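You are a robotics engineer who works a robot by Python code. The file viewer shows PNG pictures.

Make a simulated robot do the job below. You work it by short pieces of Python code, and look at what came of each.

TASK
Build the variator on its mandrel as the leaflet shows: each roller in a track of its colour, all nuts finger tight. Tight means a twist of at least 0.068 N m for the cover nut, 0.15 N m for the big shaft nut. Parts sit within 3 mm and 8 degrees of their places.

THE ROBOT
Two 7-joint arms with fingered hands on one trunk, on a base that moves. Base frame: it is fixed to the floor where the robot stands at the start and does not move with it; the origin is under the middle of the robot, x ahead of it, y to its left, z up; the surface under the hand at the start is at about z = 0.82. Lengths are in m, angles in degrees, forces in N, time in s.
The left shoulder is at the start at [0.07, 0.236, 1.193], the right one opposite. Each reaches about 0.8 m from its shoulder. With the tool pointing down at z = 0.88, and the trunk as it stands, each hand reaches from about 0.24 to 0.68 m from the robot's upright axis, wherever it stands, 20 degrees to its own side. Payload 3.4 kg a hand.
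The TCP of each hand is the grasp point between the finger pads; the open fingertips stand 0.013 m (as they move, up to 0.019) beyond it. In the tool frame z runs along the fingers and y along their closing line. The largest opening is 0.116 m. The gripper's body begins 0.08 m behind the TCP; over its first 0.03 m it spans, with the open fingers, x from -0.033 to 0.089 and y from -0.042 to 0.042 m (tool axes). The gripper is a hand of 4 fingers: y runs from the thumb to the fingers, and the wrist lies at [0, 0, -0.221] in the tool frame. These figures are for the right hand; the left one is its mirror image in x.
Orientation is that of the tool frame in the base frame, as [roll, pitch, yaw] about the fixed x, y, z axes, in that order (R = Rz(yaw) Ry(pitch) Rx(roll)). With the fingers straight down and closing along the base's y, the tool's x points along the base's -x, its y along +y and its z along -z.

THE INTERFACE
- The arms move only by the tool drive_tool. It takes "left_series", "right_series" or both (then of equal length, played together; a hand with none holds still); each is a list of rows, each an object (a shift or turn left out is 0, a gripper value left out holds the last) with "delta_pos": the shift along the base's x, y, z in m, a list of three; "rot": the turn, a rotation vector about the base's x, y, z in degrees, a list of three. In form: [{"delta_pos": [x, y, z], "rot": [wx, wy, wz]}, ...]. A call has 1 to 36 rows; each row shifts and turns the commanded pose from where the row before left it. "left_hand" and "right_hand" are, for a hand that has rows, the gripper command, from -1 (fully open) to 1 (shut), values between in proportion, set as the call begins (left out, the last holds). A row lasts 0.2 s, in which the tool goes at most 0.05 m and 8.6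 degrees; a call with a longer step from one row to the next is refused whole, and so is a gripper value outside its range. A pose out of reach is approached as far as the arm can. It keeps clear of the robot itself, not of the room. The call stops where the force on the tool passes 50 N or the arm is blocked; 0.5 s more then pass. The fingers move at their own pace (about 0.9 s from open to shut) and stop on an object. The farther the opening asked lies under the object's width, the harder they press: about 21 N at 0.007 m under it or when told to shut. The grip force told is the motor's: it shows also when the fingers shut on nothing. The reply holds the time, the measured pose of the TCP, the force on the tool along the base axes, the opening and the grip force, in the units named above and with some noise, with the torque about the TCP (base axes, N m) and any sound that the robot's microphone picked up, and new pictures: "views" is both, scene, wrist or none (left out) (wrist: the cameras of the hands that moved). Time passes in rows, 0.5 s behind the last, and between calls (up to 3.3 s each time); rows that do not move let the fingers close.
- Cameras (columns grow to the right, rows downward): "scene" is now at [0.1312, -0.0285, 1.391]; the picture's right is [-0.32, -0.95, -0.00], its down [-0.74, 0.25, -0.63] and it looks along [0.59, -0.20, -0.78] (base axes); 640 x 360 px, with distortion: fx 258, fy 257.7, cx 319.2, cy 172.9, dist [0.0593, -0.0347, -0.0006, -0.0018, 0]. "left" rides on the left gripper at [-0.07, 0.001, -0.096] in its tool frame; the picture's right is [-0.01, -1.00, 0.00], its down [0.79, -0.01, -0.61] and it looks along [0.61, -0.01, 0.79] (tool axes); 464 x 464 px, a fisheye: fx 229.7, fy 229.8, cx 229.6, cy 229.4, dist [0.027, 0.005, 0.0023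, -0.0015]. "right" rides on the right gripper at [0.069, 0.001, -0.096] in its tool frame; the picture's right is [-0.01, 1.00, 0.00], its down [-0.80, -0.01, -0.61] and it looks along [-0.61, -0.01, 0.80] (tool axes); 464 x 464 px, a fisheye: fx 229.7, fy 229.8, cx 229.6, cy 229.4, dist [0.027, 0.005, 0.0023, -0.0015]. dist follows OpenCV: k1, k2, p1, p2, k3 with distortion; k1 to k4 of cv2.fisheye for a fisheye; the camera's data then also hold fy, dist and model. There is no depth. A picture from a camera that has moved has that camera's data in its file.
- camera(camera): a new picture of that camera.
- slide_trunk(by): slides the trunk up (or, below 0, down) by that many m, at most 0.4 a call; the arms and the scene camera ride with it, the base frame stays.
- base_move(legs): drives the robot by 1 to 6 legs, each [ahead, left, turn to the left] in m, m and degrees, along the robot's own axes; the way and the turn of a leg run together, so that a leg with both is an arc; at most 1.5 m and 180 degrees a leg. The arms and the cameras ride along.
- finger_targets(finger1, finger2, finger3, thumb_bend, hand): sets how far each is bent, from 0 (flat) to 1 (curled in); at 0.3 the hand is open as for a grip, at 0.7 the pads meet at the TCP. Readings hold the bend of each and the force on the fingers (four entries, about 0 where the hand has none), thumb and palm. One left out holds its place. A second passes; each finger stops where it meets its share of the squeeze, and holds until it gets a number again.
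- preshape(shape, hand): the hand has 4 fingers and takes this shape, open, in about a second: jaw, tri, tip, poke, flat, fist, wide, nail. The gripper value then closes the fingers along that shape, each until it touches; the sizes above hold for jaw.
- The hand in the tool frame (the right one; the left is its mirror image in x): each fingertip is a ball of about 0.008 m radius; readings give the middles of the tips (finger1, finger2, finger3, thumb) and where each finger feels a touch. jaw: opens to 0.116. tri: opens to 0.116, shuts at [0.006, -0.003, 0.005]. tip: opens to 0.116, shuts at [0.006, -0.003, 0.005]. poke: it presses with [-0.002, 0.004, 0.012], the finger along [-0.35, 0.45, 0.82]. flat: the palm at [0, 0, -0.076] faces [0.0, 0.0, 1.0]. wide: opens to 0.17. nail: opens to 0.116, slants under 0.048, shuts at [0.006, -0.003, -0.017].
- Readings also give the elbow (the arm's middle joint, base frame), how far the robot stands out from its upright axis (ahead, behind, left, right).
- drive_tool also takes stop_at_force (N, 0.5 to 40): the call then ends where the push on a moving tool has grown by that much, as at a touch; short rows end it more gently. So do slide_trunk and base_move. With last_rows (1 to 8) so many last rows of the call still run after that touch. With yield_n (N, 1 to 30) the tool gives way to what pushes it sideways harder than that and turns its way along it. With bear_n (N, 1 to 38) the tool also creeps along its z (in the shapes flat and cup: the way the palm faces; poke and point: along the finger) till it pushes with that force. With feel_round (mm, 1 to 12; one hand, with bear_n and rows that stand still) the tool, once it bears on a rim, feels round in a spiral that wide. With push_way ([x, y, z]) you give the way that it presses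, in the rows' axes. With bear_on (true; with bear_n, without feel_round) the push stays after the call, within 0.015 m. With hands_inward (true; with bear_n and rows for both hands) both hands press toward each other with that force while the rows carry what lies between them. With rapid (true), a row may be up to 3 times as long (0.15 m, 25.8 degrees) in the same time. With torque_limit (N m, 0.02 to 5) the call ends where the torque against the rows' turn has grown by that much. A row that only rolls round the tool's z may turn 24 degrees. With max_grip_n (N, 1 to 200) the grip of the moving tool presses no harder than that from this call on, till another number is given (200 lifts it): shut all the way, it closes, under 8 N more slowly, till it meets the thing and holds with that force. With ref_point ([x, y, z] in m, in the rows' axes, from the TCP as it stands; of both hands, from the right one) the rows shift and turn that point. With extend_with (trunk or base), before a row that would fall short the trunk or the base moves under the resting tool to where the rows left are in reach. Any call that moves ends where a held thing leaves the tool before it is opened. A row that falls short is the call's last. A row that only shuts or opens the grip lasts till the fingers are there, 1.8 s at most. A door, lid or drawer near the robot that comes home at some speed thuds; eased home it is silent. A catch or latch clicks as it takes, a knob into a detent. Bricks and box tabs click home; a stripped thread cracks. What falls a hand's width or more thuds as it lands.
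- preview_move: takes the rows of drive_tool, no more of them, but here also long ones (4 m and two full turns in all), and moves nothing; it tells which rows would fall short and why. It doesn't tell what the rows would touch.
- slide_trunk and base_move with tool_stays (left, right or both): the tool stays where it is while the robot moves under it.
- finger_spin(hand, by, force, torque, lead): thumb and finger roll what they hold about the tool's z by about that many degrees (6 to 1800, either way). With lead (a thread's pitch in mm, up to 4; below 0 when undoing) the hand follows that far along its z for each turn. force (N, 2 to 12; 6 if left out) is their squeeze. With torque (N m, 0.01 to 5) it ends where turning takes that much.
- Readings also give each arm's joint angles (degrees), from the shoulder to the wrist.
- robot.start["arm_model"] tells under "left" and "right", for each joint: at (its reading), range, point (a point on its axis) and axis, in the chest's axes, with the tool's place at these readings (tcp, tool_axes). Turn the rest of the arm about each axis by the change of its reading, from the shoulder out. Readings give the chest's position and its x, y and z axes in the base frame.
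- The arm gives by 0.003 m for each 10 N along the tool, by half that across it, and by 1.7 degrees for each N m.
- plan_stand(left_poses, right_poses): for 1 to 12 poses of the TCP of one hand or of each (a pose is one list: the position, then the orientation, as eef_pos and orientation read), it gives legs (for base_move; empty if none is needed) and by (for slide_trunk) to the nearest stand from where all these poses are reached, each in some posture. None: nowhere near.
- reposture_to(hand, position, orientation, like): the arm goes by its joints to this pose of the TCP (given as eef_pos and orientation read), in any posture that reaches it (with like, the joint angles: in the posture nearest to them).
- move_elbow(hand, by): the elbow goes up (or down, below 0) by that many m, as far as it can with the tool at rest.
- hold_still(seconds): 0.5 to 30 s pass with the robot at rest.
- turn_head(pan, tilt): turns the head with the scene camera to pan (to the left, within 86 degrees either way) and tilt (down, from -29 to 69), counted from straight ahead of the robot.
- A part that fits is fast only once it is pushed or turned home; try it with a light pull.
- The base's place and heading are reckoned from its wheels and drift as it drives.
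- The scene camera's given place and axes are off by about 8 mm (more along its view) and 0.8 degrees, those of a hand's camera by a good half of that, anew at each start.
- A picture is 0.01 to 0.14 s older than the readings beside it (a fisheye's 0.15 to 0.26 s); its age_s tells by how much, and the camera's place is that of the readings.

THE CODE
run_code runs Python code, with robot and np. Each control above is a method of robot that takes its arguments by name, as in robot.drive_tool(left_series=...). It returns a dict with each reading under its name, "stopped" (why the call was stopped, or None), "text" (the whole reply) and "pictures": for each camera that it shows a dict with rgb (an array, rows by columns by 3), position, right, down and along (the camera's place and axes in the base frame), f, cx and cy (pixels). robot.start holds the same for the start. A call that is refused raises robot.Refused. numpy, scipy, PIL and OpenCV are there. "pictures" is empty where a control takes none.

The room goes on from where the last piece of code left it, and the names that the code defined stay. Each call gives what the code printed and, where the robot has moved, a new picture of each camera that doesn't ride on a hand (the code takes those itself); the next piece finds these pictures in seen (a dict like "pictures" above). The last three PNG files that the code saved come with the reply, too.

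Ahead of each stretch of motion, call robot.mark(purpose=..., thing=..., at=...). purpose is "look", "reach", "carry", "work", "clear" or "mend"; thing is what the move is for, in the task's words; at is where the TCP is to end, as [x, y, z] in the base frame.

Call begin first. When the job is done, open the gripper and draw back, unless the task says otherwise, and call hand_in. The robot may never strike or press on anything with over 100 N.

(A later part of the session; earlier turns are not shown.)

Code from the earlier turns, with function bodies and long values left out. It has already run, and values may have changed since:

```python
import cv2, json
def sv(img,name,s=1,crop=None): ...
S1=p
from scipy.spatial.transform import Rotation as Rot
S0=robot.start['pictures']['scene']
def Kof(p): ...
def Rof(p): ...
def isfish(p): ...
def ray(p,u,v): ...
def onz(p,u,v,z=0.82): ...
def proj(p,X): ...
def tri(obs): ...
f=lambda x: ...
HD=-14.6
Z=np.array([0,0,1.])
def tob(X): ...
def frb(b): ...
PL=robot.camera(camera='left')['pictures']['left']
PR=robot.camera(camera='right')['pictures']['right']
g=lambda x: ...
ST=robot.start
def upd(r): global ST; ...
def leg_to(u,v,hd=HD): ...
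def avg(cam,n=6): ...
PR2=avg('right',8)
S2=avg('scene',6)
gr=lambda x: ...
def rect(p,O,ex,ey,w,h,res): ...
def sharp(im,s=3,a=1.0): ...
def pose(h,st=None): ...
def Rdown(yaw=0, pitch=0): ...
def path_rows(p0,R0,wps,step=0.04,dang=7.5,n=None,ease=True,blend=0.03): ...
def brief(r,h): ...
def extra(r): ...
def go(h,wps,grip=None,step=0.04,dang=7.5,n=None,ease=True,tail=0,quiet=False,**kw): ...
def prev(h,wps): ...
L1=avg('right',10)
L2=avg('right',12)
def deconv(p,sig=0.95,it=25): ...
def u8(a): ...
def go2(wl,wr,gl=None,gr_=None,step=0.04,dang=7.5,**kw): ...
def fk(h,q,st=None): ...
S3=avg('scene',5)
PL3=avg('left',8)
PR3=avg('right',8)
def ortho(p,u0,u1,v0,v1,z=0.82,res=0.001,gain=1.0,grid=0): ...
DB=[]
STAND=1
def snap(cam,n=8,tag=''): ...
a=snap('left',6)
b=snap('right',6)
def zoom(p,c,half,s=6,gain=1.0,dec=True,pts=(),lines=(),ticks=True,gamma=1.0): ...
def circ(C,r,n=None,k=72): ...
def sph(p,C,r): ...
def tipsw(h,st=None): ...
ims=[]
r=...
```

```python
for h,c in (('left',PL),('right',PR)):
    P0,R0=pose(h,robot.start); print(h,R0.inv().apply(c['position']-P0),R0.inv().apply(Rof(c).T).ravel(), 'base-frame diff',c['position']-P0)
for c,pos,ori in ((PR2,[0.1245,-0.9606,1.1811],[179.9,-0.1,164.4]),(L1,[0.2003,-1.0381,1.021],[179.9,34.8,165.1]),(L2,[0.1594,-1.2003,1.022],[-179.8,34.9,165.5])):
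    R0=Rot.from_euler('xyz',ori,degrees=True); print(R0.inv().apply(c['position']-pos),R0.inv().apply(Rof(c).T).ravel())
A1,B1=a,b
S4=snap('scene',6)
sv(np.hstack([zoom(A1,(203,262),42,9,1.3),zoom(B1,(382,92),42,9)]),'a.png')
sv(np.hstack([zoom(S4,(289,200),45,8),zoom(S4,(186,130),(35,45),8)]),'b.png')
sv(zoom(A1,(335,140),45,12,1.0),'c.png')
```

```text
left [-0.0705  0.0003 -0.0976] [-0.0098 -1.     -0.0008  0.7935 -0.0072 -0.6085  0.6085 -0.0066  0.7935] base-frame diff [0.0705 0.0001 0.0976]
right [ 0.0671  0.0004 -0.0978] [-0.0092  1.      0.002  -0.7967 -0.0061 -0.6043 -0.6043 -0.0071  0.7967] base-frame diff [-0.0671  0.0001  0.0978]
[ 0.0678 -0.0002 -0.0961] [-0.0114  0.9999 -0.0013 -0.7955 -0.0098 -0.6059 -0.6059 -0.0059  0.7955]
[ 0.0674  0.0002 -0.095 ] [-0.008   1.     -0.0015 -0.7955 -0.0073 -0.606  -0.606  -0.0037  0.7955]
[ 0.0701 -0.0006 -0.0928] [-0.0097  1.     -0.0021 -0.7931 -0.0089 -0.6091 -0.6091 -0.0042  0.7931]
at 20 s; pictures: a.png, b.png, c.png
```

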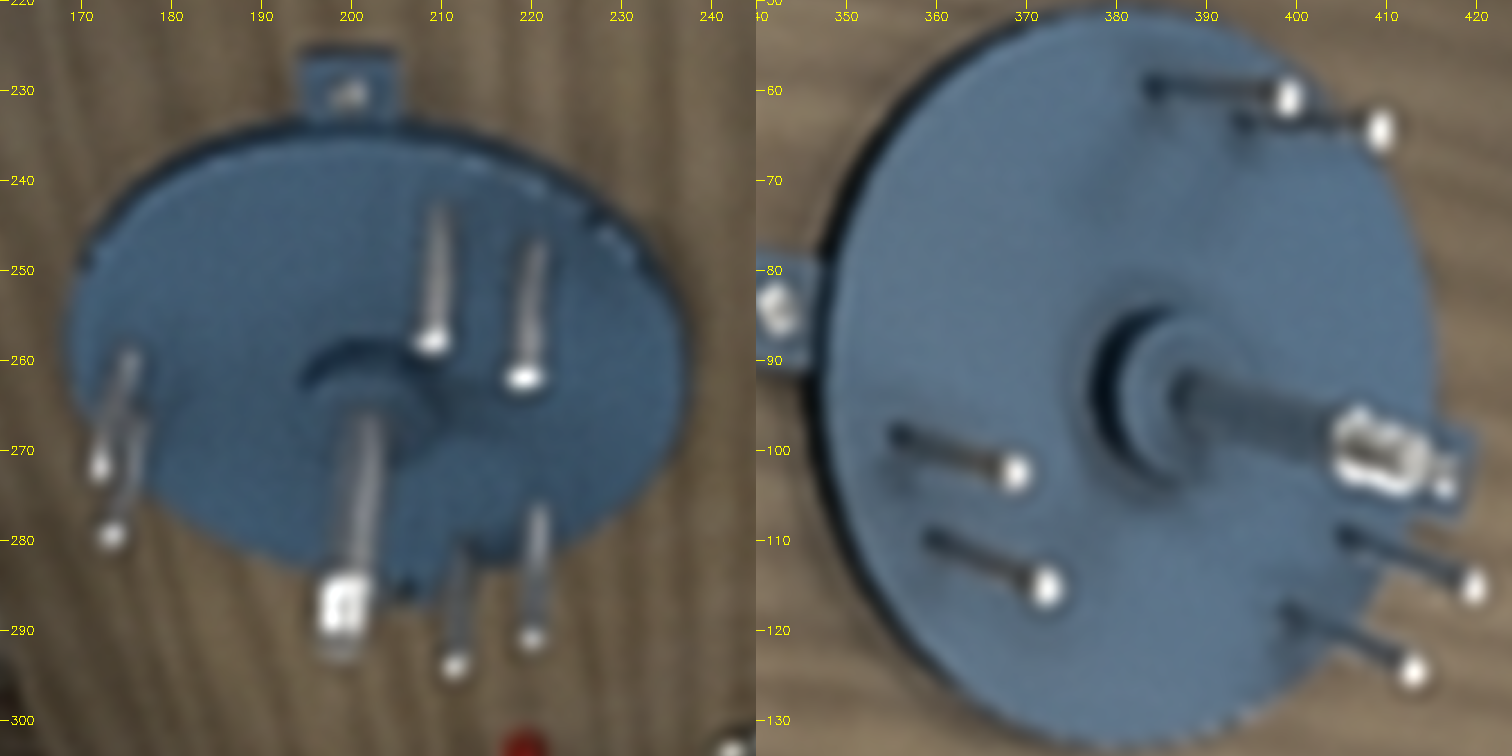

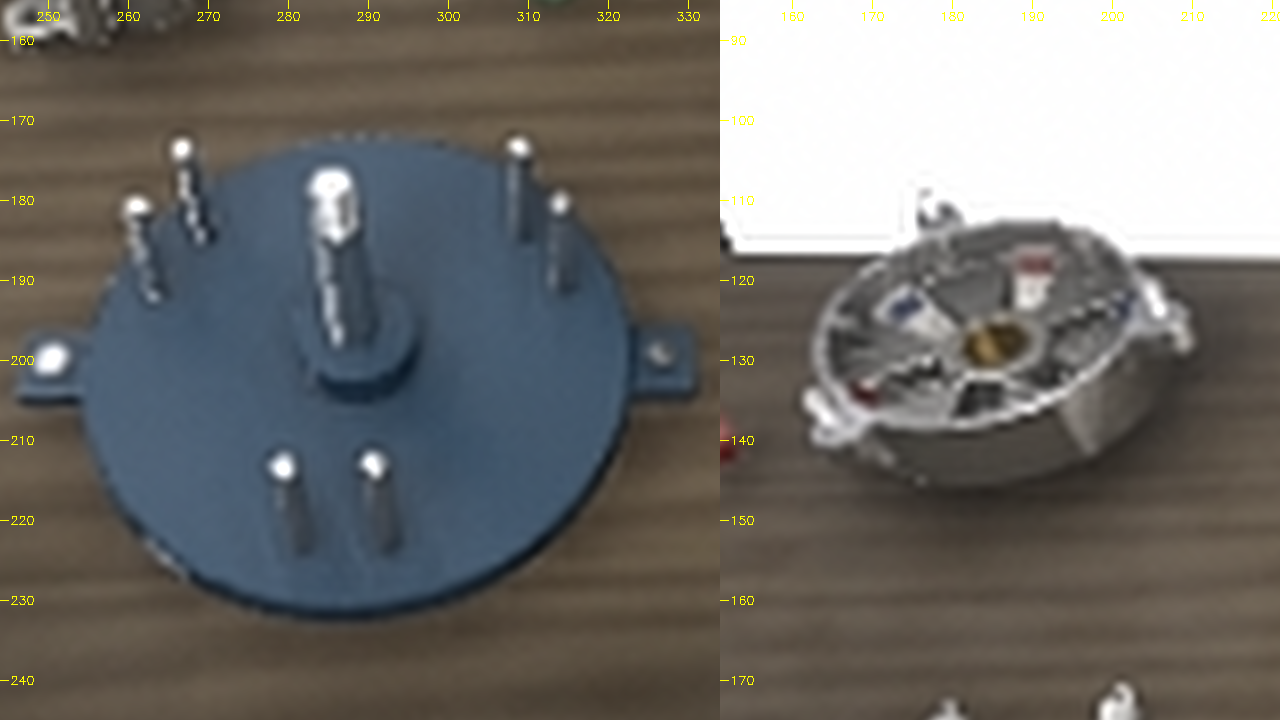

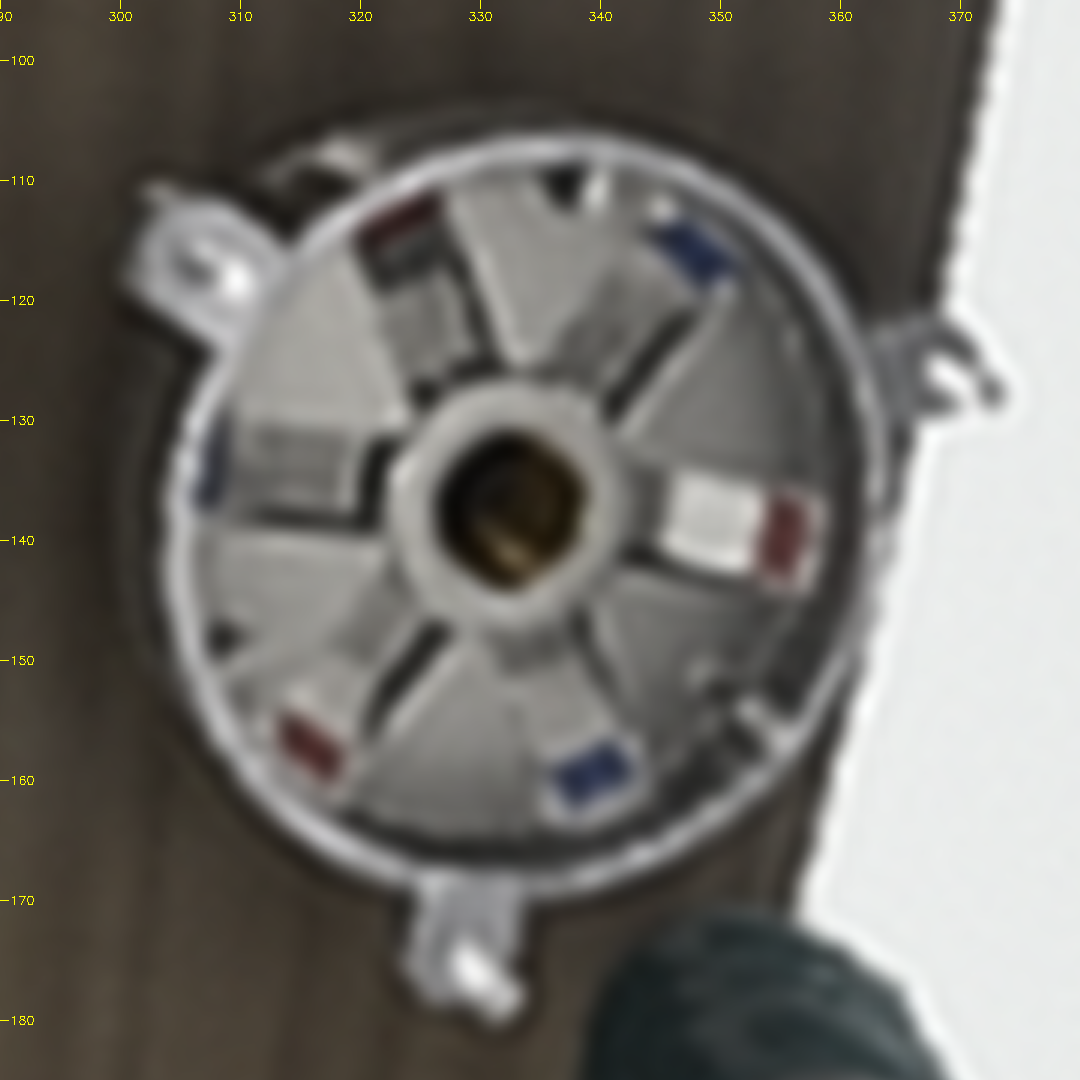

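```python
obs=dict(FL=[(279.3,213.2),(172.1,271.7),(409.3,64.5)],FR=[(290.5,212.9),(173.4,279.3),(399.2,60.8)],LN=[(261.0,180.7),(208.9,257.8),(419.7,115.2)],LF=[(266.7,173.5),(219.2,261.9),(413.0,124.5)],RF=[(308.9,173.2),(220.0,291.0),(372.2,115.2)],RN=[(314.0,180.3),(211.4,293.9),(368.7,102.4)],top=[(285.3,178.2),(198.8,290.5),(411.5,101.3)],lb=[(250.3,199.8),(199.7,230.3),(416.3,103)],
 bFL=[(281.7,223),(175.5,259.5),(393.8,63.5)],bFR=[(292.3,222.5),(176.5,267.3),(384.2,59.8)],bsh=[(288,196.5),(202,266.8),(388.5,94)])
for k,o in obs.items():
    X,e=tri([(S4,*o[0]),(A1,*o[1]),(B1,*o[2])]); X2,e2=tri([(A1,*o[1]),(B1,*o[2])]); print(k,tob(X),np.round(np.ravel(e),1),'| hands only',tob(X2),np.round(np.ravel(e2),1))
sv(np.hstack([zoom(B1,(443,205),25,14),zoom(S0,(360,124),25,14)]),'a.png')
for k,(s,l) in dict(hub=((185.3,127.8),(332.5,137.5)),st1=((162.5,134.5),(308.5,118)),st2=((176.7,109.3),(372.7,127.5)),st3=((204.5,121),(331.5,178.5))).items():
    X,e=tri([(S4,*s),(A1,*l)]); print(k,tob(X),np.round(np.ravel(e),1))
```

```text
FL [ 0.4501 -0.4654  0.8777] [-2.5  3.4 -0.6  2.9 -1.8  3.9] | hands only [ 0.4463 -0.4607  0.8737] [-2.2  0.2 -1.   2.4]
FR [ 0.4497 -0.4906  0.8789] [-2.3  3.4 -0.4  2.8 -1.6  3.7] | hands only [ 0.4459 -0.4861  0.8747] [-2.   0.2 -0.9  2.3]
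LN [ 0.5379 -0.415   0.8804] [-2.3  3.3 -0.2  2.9 -1.3  3.3] | hands only [ 0.5346 -0.4102  0.8765] [-1.8 -0.1 -0.6  1.7]
LF [ 0.5594 -0.4266  0.8804] [-2.1  3.3 -0.   2.9 -1.2  3.2] | hands only [ 0.5562 -0.4218  0.8763] [-1.5 -0.1 -0.4  1.5]
RF [ 0.5592 -0.5299  0.8792] [-2.4  3.4  0.1  2.8 -1.6  3.2] | hands only [ 0.5562 -0.5246  0.8743] [-1.2 -0.1 -0.3  1.5]
RN [ 0.5375 -0.5425  0.8791] [-2.4  3.3 -0.   2.8 -1.7  3.2] | hands only [ 0.5344 -0.5373  0.8743] [-1.3 -0.1 -0.4  1.6]
top [ 0.5158 -0.4789  0.918 ] [-2.3  3.7  0.1  3.1 -1.6  3.4] | hands only [ 0.5124 -0.4736  0.9136] [-1.5 -0.  -0.6  1.7]
lb [ 0.5162 -0.3826  0.829 ] [-2.   3.3 -0.   2.6 -0.7  3.2] | hands only [ 0.5124 -0.3789  0.8244] [-1.7 -0.  -0.5  1.5]
bFL [ 0.4499 -0.4673  0.8338] [-1.7  2.6 -0.6  2.  -1.1  3.2] | hands only [ 0.4467 -0.4644  0.8303] [-1.8  0.1 -0.7  2. ]
bFR [ 0.4491 -0.4926  0.836 ] [-1.6  2.8 -0.5  2.1 -0.9  3.4] | hands only [ 0.4457 -0.4899  0.8321] [-1.8  0.1 -0.7  2. ]
bsh [ 0.5147 -0.4783  0.8462] [-2.1  2.8 -0.7  2.4 -1.5  3.4] | hands only [ 0.5117 -0.4741  0.8424] [-1.9 -0.1 -0.6  2.1]
hub [ 0.7563 -0.1646  0.8552] [-1.5  2.3  3.6  3.3]
st1 [ 0.6984 -0.1322  0.8848] [-1.9  2.2  3.9  3.6]
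st2 [ 0.8156 -0.132   0.8764] [-1.1  2.2  3.4  3. ]
st3 [ 0.7579 -0.2293  0.8797] [-1.1  2.3  3.2  3. ]
at 20 s; pictures: a.png
```

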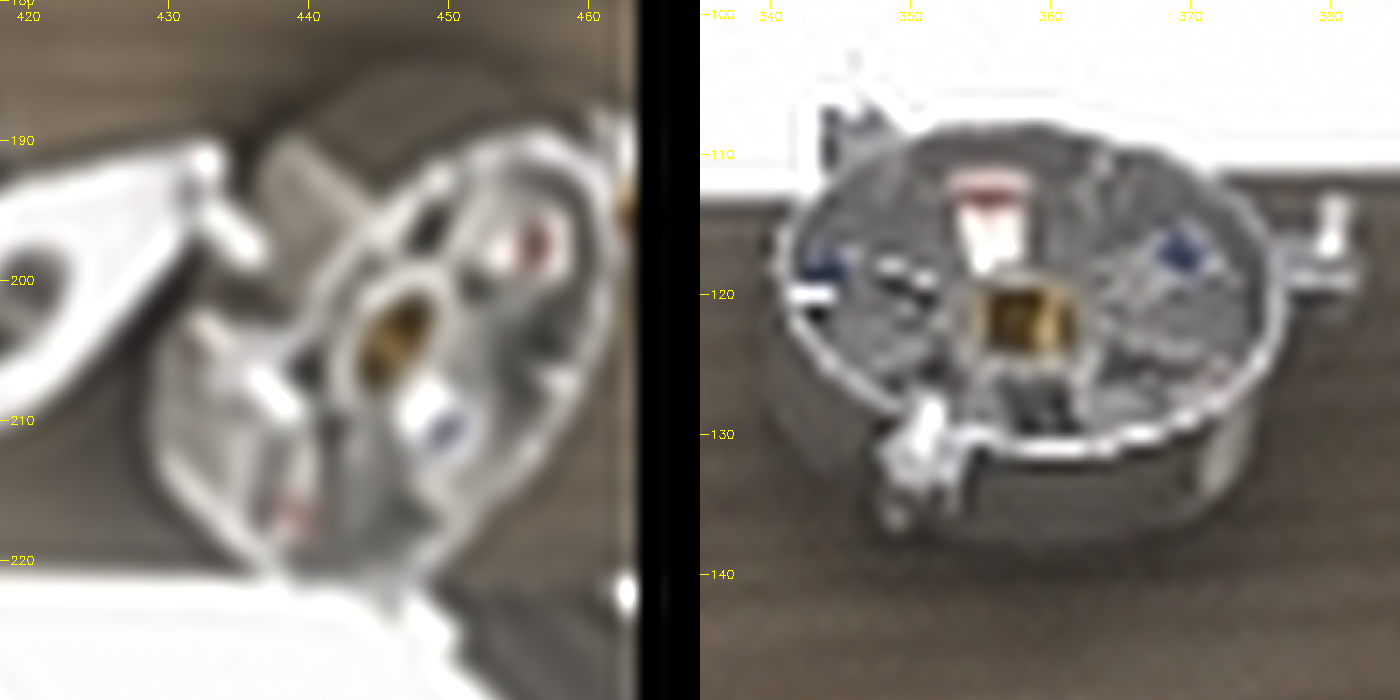

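```python
def rob(st=None):
    x,y,h=(st or ST)['robot x, y, heading']; b=tob([x,y,0]); return b[0],b[1],h-HD
def rel(x,y,z,st=None):
    X,Y,h=(st or ST)['robot x, y, heading']; a=np.radians(h); return np.array([X+x*np.cos(a)-y*np.sin(a),Y+x*np.sin(a)+y*np.cos(a),z])
def yawof(h,st=None):
    R=pose(h,st)[1].as_matrix(); y=tob(R[:,1]); return np.degrees(np.arctan2(-y[0],y[1]))
print(rob(),yawof('left'),yawof('right'))
wl=[(rel(0.44,0.25,1.03),Rdown(167.5+24,0))]
wr=[(rel(0.40,-0.22,1.16),Rdown(20,0)),(rel(0.27,-0.36,1.06),Rdown(45,0))]
prev('left',[(rel(0.49,0.32,1.08),Rdown(140,0))]+wl); prev('right',wr)
import io,contextlib
print(robot.move_elbow.__doc__)
```

```text
(np.float64(0.03688815410564783), np.float64(-0.551820363965193), -1.0) 90.00000000000001 0.2020943972281845
every row is in reach
left fingertips at the last pose, as now bent (base frame): [[0.361, -0.486, 1.027], [0.399, -0.489, 1.027], [0.407, -0.357, 1.027], [0.369, -0.355, 1.027]]
every row is in reach
right fingertips at the last pose, as now bent (base frame): [[0.01, -0.915, 1.055], [0.043, -0.896, 1.055], [0.11, -1.01, 1.055], [0.077, -1.029, 1.055]]
None
at 20 s; pictures: scene
```

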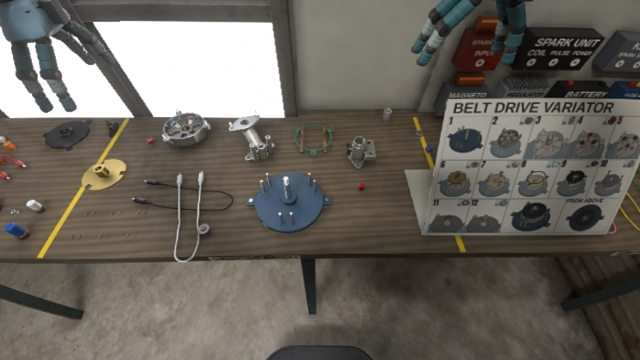

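```python
robot.mark(purpose='reach',thing='variator housing',at=list(wl[0][0]))
r=go2([(rel(0.49,0.32,1.08),Rdown(140,0))]+wl,wr,gl=-0.85,gr_=0.3)
def fing(h):
    print(h,ST[h+'_shape'],'w',ST[h+'_width'],'bend',ST[h+'_bend'],'tips',ST[h+'_fingertips'],'ff',ST[h+'_finger forces'])
fing('left'); fing('right'); print(tob(ST['left_elbow']),tob(ST['right_elbow']))
A2=snap('left'); B2=snap('right'); S5=snap('scene',4)
sv(np.hstack([A2['rgb'][::-1,::-1],B2['rgb'][::-1,::-1]]),'a.png',2)
```

```text
left t 24.2 pos [ 0.3844 -0.4208  1.0319] b [ 0.4781 -0.3103  1.0319] ori [-179.9, 0.1, -3.4] F [0.0, 0.3, 0.6] M [0.03, 0.02, 0.0] w 0.1066 g 0.0 j [106.6, 61.8, -98.4, 112.0, -80.4, 93.1, 152.2] STOP: None
right t 24.2 pos [ 0.0609 -0.9612  1.0614] b [ 0.3012 -0.9148  1.0614] ori [-179.7, 0.1, -149.9] F [0.6, 0.3, -0.2] M [0.01, -0.02, -0.05] w 0.0407 g 0.0 j [-43.7, 72.9, 70.2, 141.1, -78.3, 115.1, 83.0] STOP: None
  >> left joints allow a turn about the tool's z of: [320.0, -20.0]
  >> right joints allow a turn about the tool's z of: [90.0, -250.0]
left tri w 0.1066 bend [0.33, 0.33, 0.33, 0.33] tips [[-0.0189, 0.0609, 0.0047], [0.0189, 0.061, 0.0049], [0.0188, -0.0612, 0.0048], [-0.019, -0.0622, 0.004]] ff [0.1, 0.1, 0.0, 0.0, 0.0, 0.0]
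right tip w 0.0407 bend [0.56, 0.56, 0.56, 0.56] tips [[0.0189, 0.0278, 0.004], [-0.0193, 0.028, 0.0038], [-0.0188, -0.0279, 0.0036], [0.0183, -0.0283, 0.0043]] ff [0.0, 0.0, 0.0, 0.0, 0.0, 0.0]
[ 0.2633 -0.091   1.2321] [ 0.0658 -1.0595  1.1455]
at 24 s; pictures: scene, a.png
```

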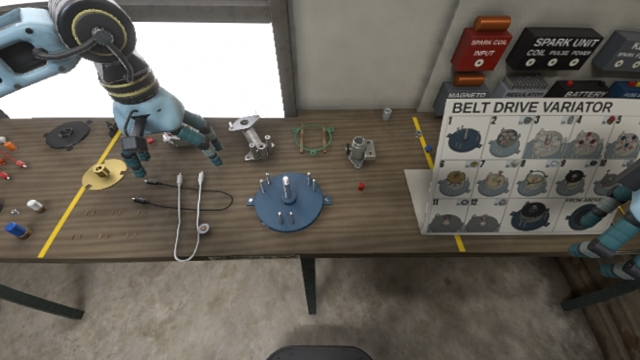

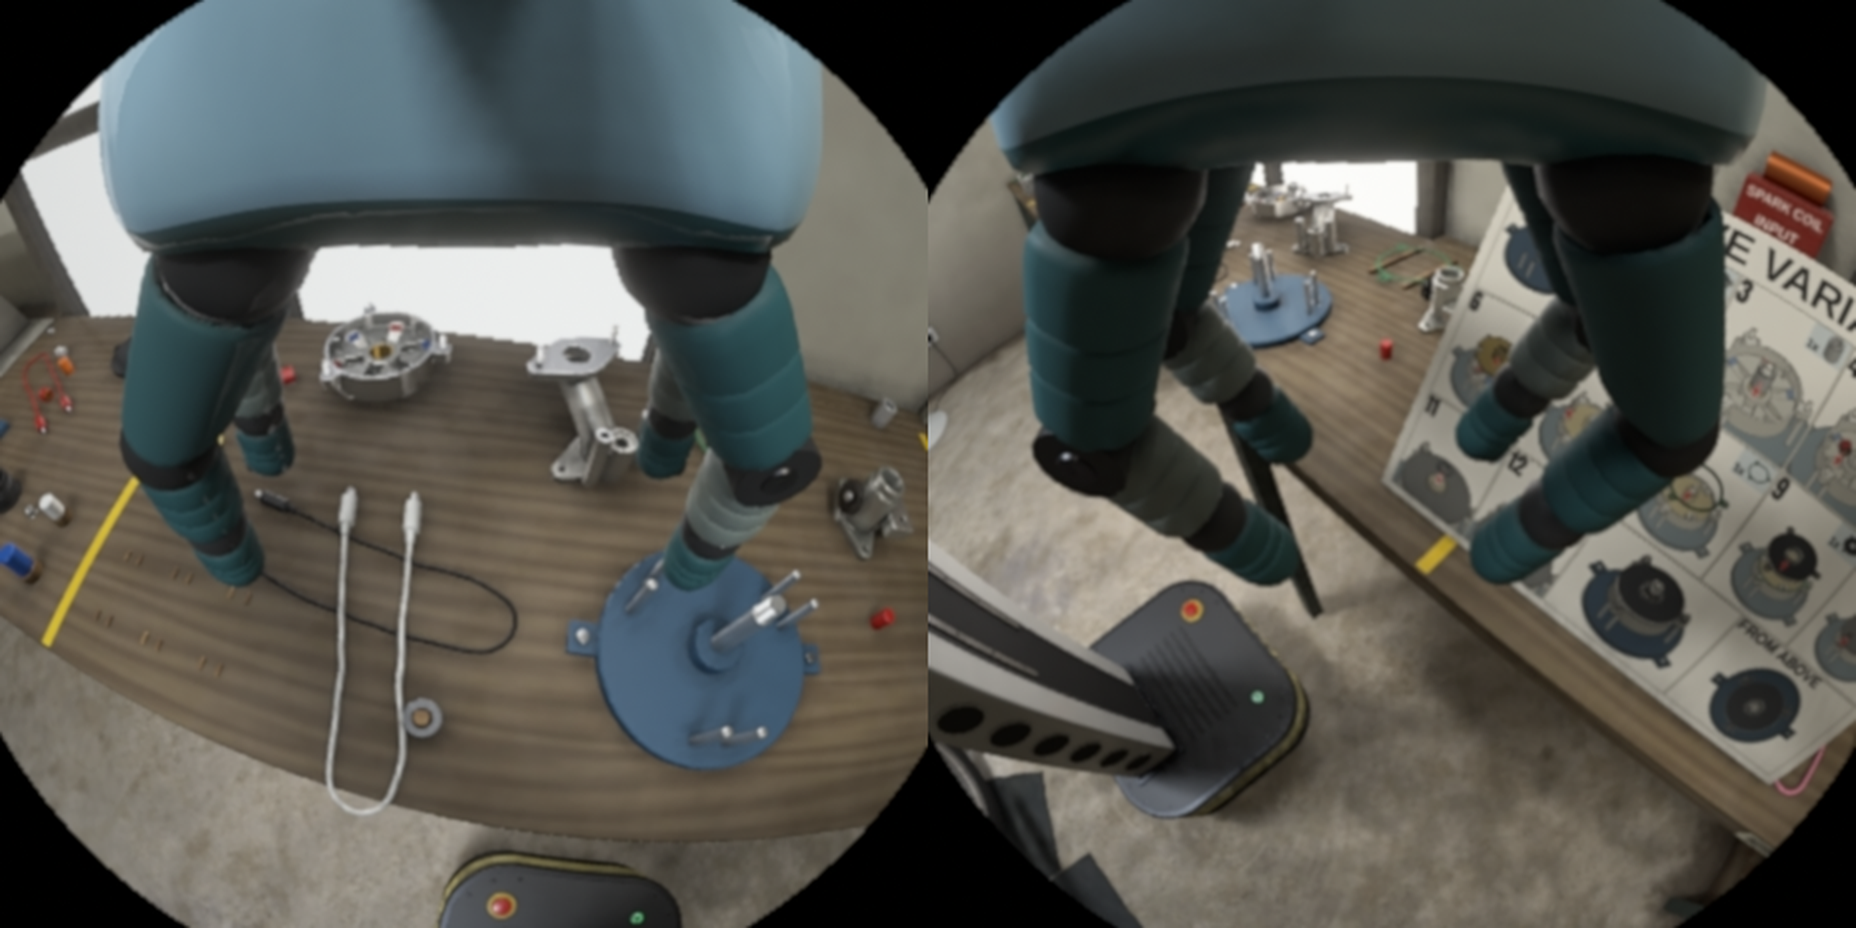

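```python
r=upd(robot.finger_targets(finger1=0.24,finger2=1.0,finger3=0.24,thumb_bend=0.24,hand='left')); fing('left'); extra(r)
r=upd(robot.finger_targets(finger1=0.85,finger2=0.0,finger3=0.12,hand='right')); fing('right'); extra(r)
a=snap('left',4); b=snap('right',4); s=snap('scene',4)
sv(np.hstack([a['rgb'][::-1,::-1],b['rgb'][::-1,::-1]]),'a.png',2)
sv(zoom(s,(160,110),(75,70),6),'b.png')
```

```text
left fingers w 0.1287 bend [0.24, 0.63, 0.23, 0.17] tips [[-0.0185, 0.0718, 0.002], [0.0184, 0.0177, 0.006], [0.0189, -0.0716, 0.0022], [-0.0188, -0.0719, 0.0014]] ff [0.0, 0.0, 0.0, 0.0, 0.0, 0.0]
right fingers w 0.0088 bend [0.83, 0.27, 0.33, 0.56] tips [[0.0185, -0.0111, -0.0128], [-0.0193, 0.0687, -0.0003], [-0.0185, -0.0618, 0.0025], [0.0183, -0.0283, 0.0043]] ff [0.0, 0.1, 0.1, 0.0, 0.0, 0.1]
at 27 s; pictures: scene, a.png, b.png
```

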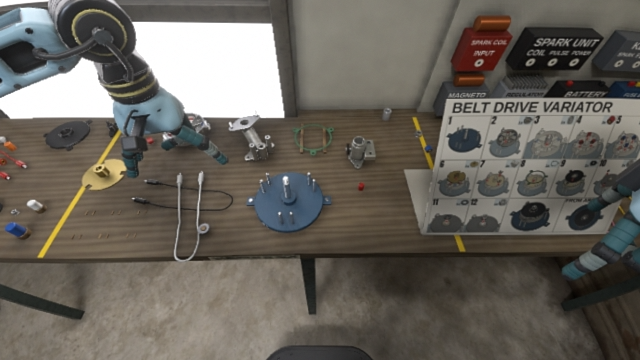

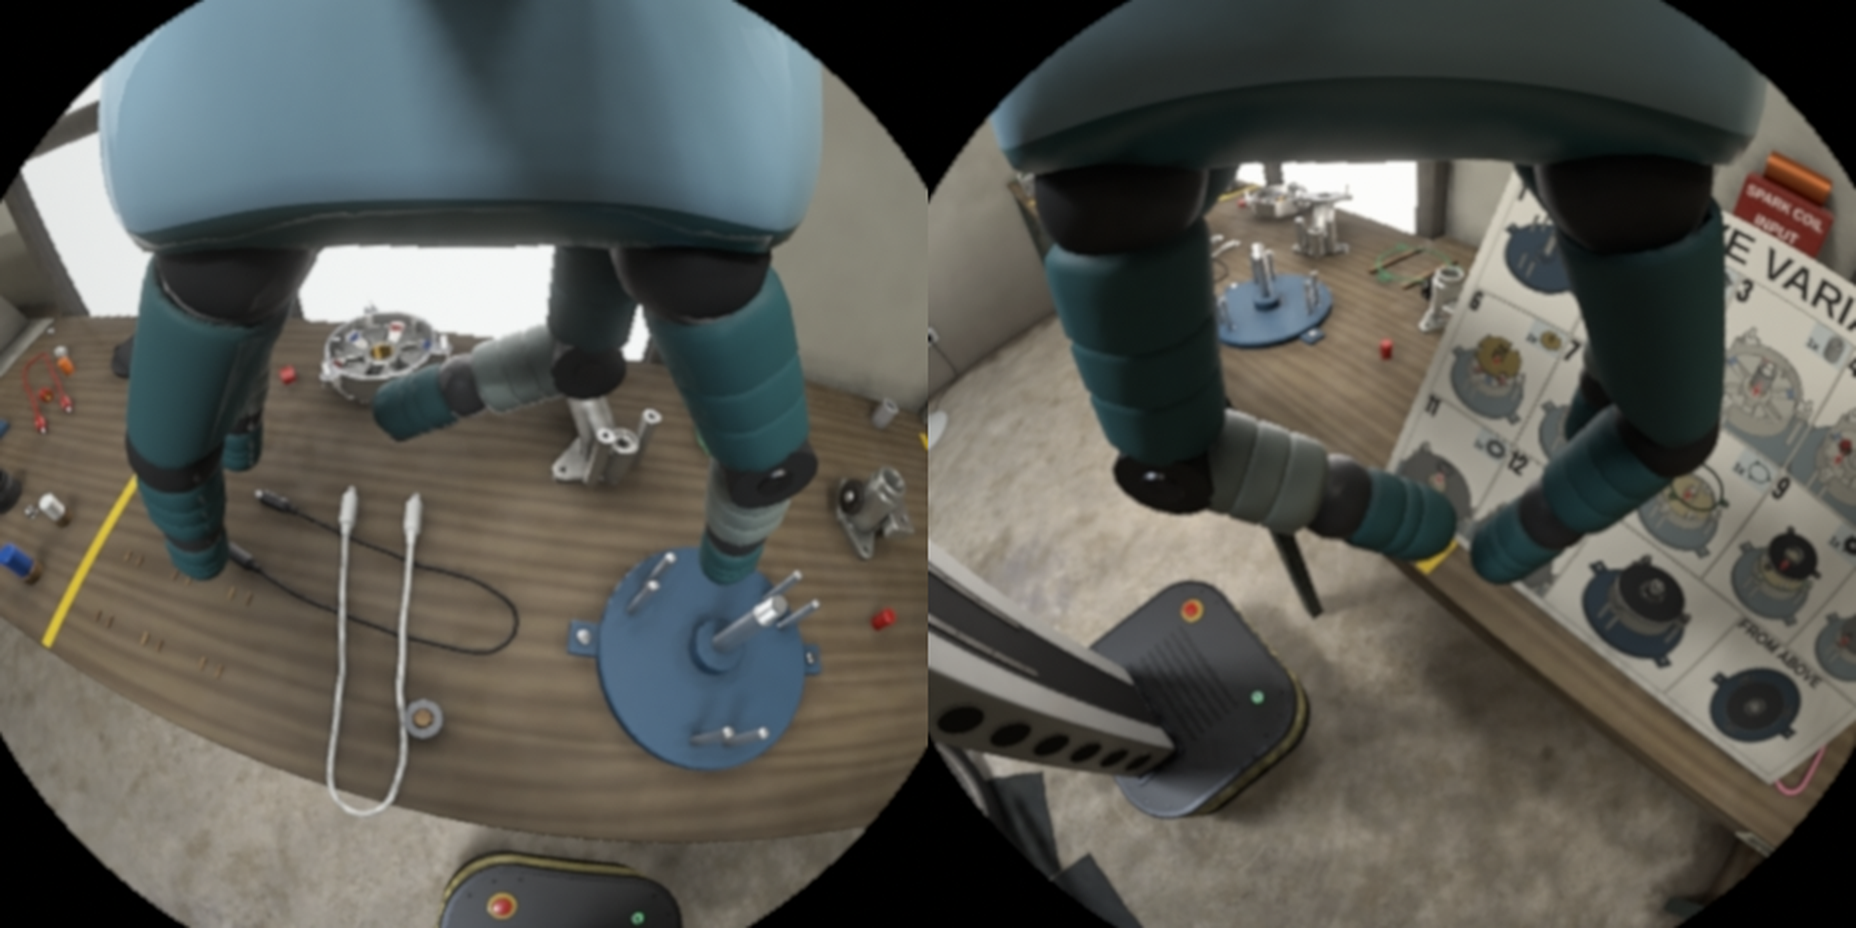

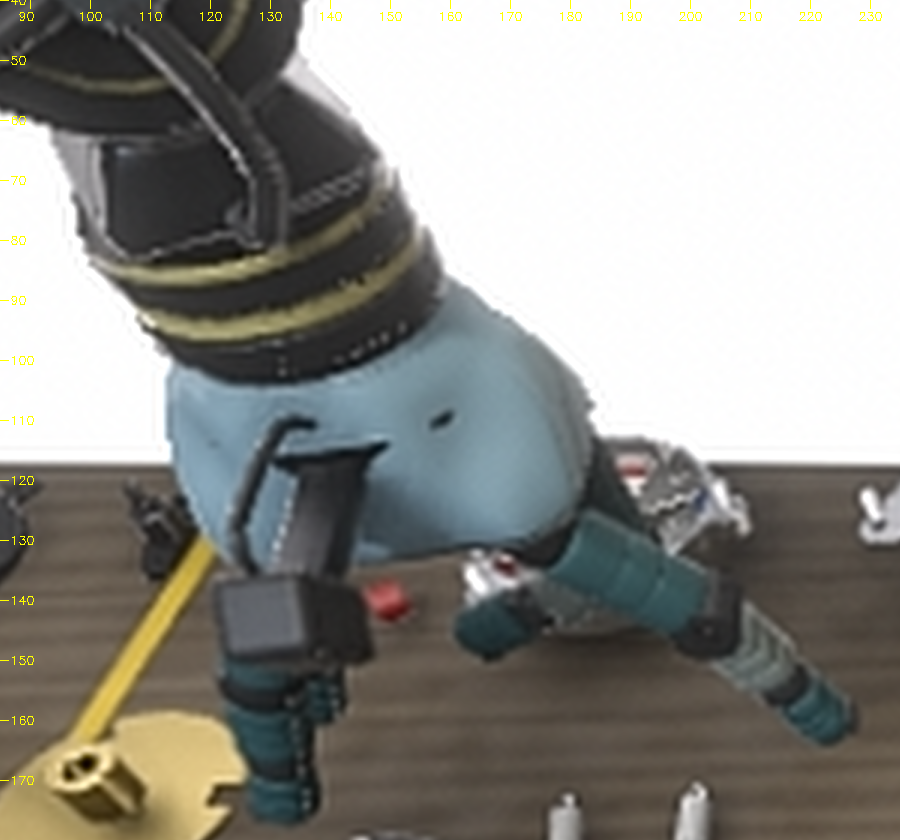

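```python
def legs_to(wps):
    x,y,h=ST['robot x, y, heading']; out=[]
    for (u,v,hb) in wps:
        hd=HD+hb; T=frb([u,v,0])[:2]-[x,y]; dth=np.radians(hd-h); a=-(np.radians(h)+dth/2)
        d=np.array([[np.cos(a),-np.sin(a)],[np.sin(a),np.cos(a)]])@T
        if abs(dth)>1e-4: d=d*(dth/2)/np.sin(dth/2)
        out.append([float(d[0]),float(d[1]),float(np.degrees(dth))]); x,y=frb([u,v,0])[:2]; h=hd
    return out
def drive(wps,**kw):
    global STAND
    lg=legs_to(wps); r=upd(robot.base_move(legs=lg,**kw)); STAND+=1
    print('legs',np.round(lg,3).tolist(),'now',np.round(rob(),4),'stand',STAND,'STOP',r['stopped']); extra(r)
    for h in ('left','right'): print(h,tob(pose(h)[0]),'yaw %.1f'%yawof(h),'w',r[h+'_width'])
    return r
# base outline from two robot-fixed hand pictures
for nm,pa,pb in (('red',(A2,463-g(501),463-g(906)),(B2,463-g(1191-928),463-g(609))),('green',(A2,463-g(637),463-g(917)),(B2,463-g(1257-928),463-g(697)))):
    X,e=tri([pa,pb]); print(nm,tob(X)-[rob()[0],rob()[1],0],e)
sv(ortho(B2,-0.3,0.6,-1.0,-0.1,z=0.2,res=0.001,grid=0.1),'a.png')
print(tob(onz(S4,f(780),f(785),0)),tob(onz(B2,463-g(1317-928),463-g(612),0)))
```

```text
red [0.1305 0.1209 0.2385] [array([ 0.1349, -0.2799]), array([-0.2351,  0.0835])]
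green [ 0.1261 -0.1262  0.2292] [array([ 0.2283, -0.6229]), array([-0.5555,  0.2506])]
[ 0.4072 -0.5241  0.    ] [ 0.4033 -0.539   0.    ]
at 27 s; pictures: a.png
```

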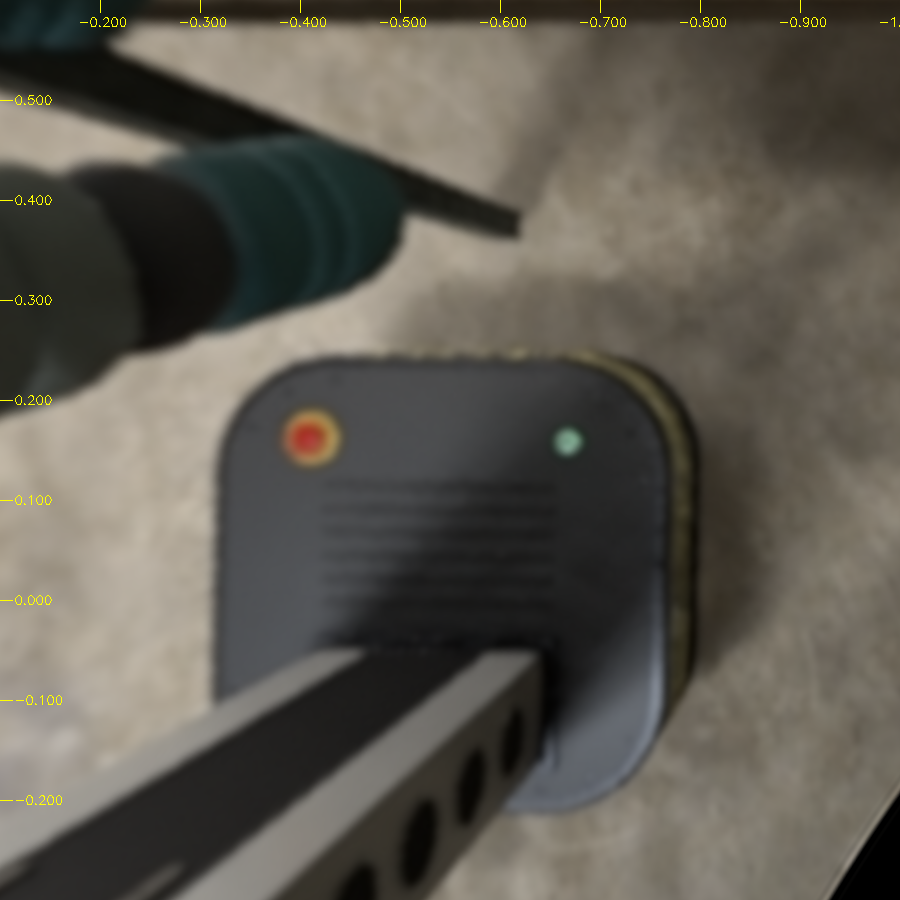

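```python
robot.mark(purpose='reach',thing='variator housing',at=list(frb([0.70,-0.16,1.03])))
r=drive([(0.20,-0.20,-25)]); fing('left'); fing('right')
A3=snap('left'); B3=snap('right'); S6=snap('scene',4)
sv(np.hstack([A3['rgb'][::-1,::-1],B3['rgb'][::-1,::-1]]),'a.png',2)
```

```text
legs [[0.08, 0.382, -24.0]] now [  0.211   -0.1946 -25.9   ] stand 2 STOP None
left [ 0.7119 -0.1592  1.0328] yaw 166.5 w 0.1288
right [ 0.2984 -0.6326  1.0607] yaw 20.1 w 0.0099
left fingers w 0.1288 bend [0.24, 1.0, 0.23, 0.17] tips [[-0.0185, 0.0718, 0.002], [0.0192, -0.0206, -0.0403], [0.0189, -0.0716, 0.0022], [-0.019, -0.0727, 0.0027]] ff [0.0, 0.0, 0.0, 0.0, 0.1, 0.1]
right fingers w 0.0099 bend [0.85, 0.0, 0.12, 0.56] tips [[0.019, -0.013, -0.0147], [-0.0191, 0.0915, -0.0105], [-0.0187, -0.0825, -0.0039], [0.0183, -0.0283, 0.0043]] ff [0.0, 0.1, 0.0, 0.0, 0.1, 0.0]
at 30 s; pictures: scene, a.png
```

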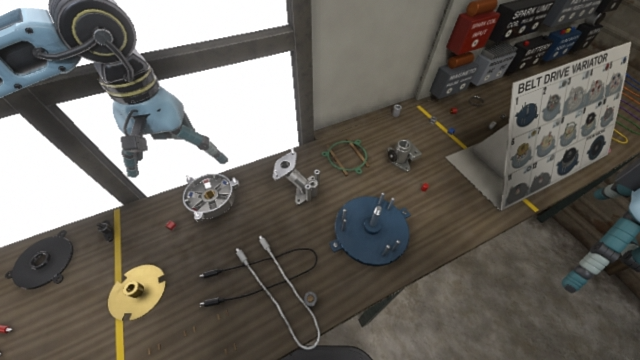

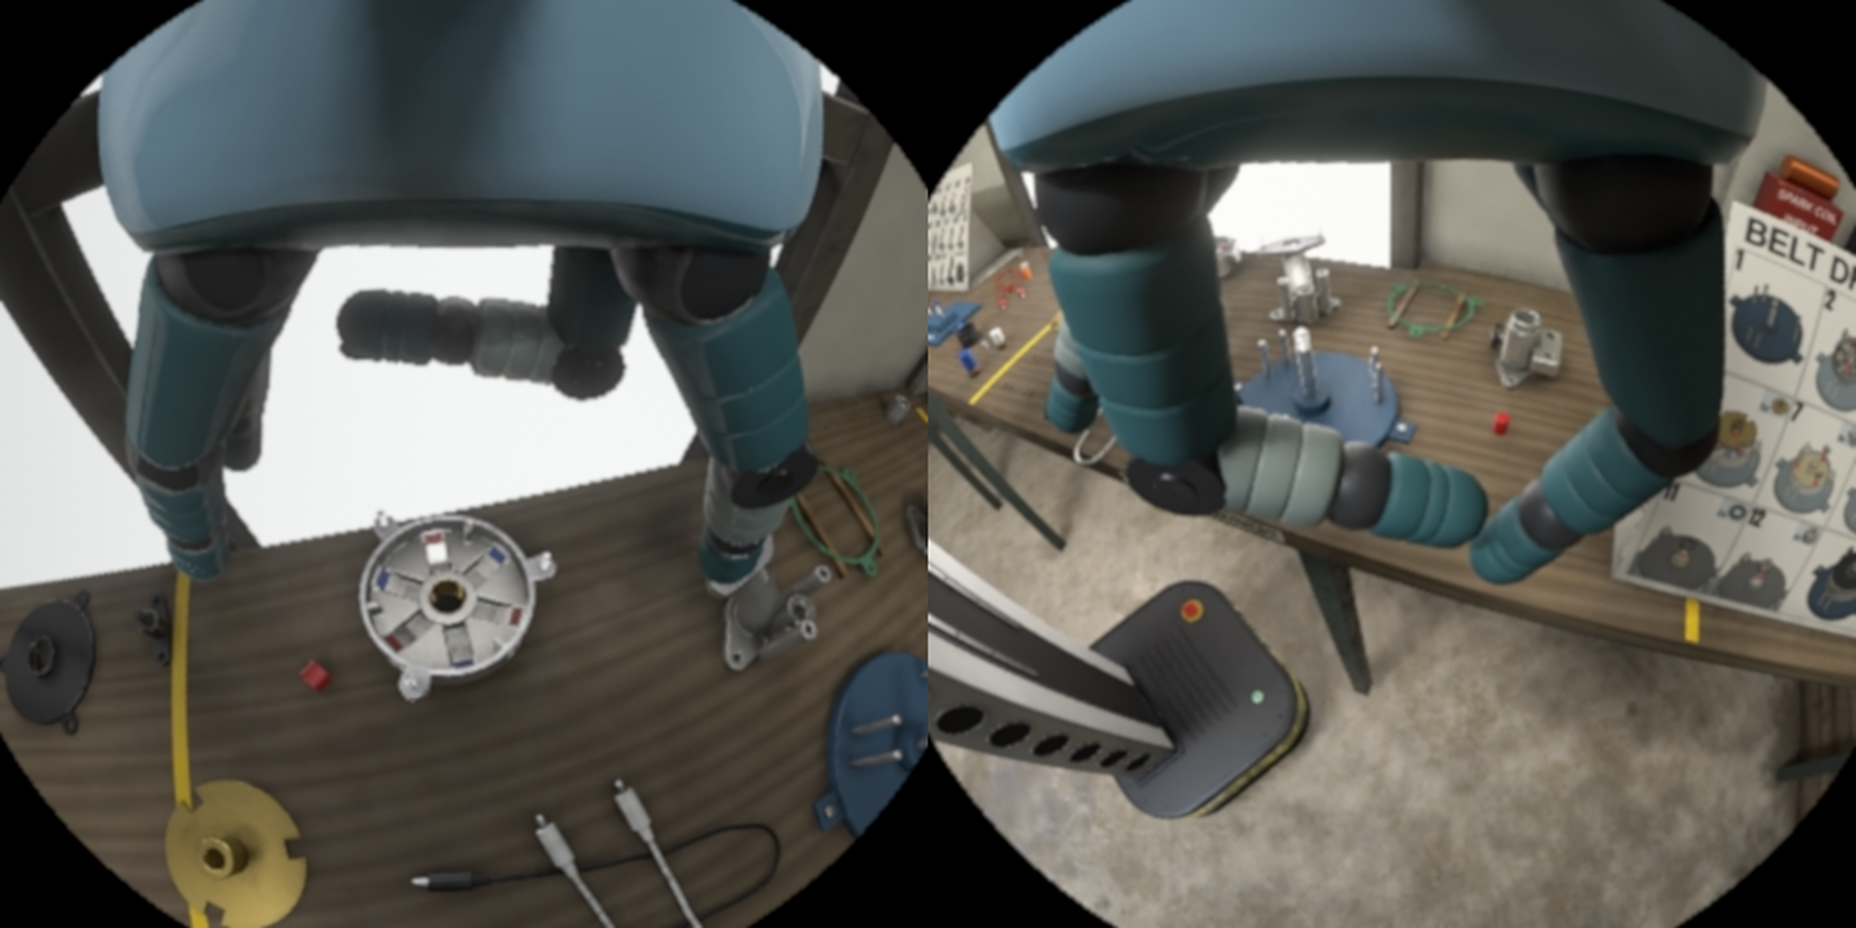

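```python
from scipy.optimize import least_squares
from scipy.ndimage import map_coordinates
CAL={c:np.zeros(6) for c in ('left','right','scene')}   # camera-frame corrections: t (m), rotvec (rad)
OFF={s:np.zeros(3) for s in range(200)}                   # stand offsets: world = Rz(a)*(X-PIV)+PIV+t
PIV=frb([0.512,-0.474,0]); Z0=0.82
def cal(p,world=False,CAL_=None,OFF_=None):
    c=(CAL_ or CAL)[p['cam']]; R=Rof(p); pos=np.asarray(p['position'])+R@c[:3]; R=R@Rot.from_rotvec(c[3:]).as_matrix()
    if world:
        o=(OFF_ or OFF)[p['stand']]; Rz=Rot.from_rotvec([0,0,o[2]]).as_matrix(); pos=Rz@(pos-PIV)+PIV+[o[0],o[1],0]; R=Rz@R
    q=dict(p); q['position']=pos; q['right'],q['down'],q['along']=R.T; return q
def w2s(X,s=None):
    o=OFF[STAND if s is None else s]; Rz=Rot.from_rotvec([0,0,o[2]]).as_matrix(); return (np.asarray(X)-PIV-[o[0],o[1],0])@Rz+PIV
def s2w(X,s=None):
    o=OFF[STAND if s is None else s]; Rz=Rot.from_rotvec([0,0,o[2]]).as_matrix(); return (np.asarray(X)-PIV)@Rz.T+PIV+[o[0],o[1],0]
MP={'FL':[0.4463,-0.4607,0.8745],'FR':[0.4459,-0.4861,0.8745],'LN':[0.5346,-0.4102,0.8755],'LF':[0.5562,-0.4218,0.8755],'RF':[0.5562,-0.5246,0.8745],'RN':[0.5344,-0.5373,0.8745],'top':[0.5124,-0.4736,0.9136],'lb':[0.5124,-0.3789,0.8244],'rb':[0.512,-0.569,0.8244]}
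MP={k:frb(v) for k,v in MP.items()}
for p in DB: print(p['id'],p['cam'],p['stand'],p['tag'],tob(p['position']))
tiles=[]
for p in (A2,A3,B2,B3,S6,S0,PR,PL,S1,PR2):
    q=proj(p,np.array(list(MP.values()))); c=q[6]*0.4+0.6*q[:6].mean(0); hf=max(30,np.abs(q-c).max()+12)
    t=zoom(p,c,hf,480/(2*hf),pts=q); tiles.append(cv2.resize(t,(480,480)))
sv(np.vstack([np.hstack(tiles[:4]),np.hstack(tiles[4:8])]),'a.png')
```

```text
0 scene 0 S0 [0.1341 0.0055 1.391 ]
1 scene 0 S1 [ 0.1063 -0.062   1.405 ]
2 left 0 PL [0.4699 0.1008 1.2473]
3 right 0 PR [ 0.3423 -0.2609  1.2774]
4 scene 1 S2 [ 0.1218 -0.6418  1.4049]
5 right 1 PR2 [ 0.295  -0.8974  1.2773]
6 right 1 L1 [ 0.3459 -0.9535  1.0605]
7 right 1 L2 [ 0.3462 -1.1219  1.058 ]
8 scene 1 S3 [ 0.1725 -0.554   1.3903]
9 left 1 PL3 [ 0.5792 -0.0778  1.2157]
10 right 1 PR3 [ 0.5118 -0.7844  1.263 ]
11 left 1  [ 0.5792 -0.0779  1.2157]
12 right 1  [ 0.5118 -0.7844  1.2631]
13 scene 1  [ 0.1725 -0.5539  1.3903]
14 left 1  [ 0.4092 -0.3253  1.1292]
15 right 1  [ 0.2518 -0.964   1.1579]
16 scene 1  [ 0.1704 -0.5552  1.3906]
17 left 1  [ 0.4092 -0.3252  1.1292]
18 right 1  [ 0.2519 -0.9643  1.1575]
19 scene 1  [ 0.1703 -0.5552  1.3906]
20 left 2  [ 0.6435 -0.1422  1.1282]
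21 right 2  [ 0.2326 -0.6565  1.1567]
22 scene 2  [ 0.3292 -0.2518  1.3906]
at 30 s; pictures: a.png
```

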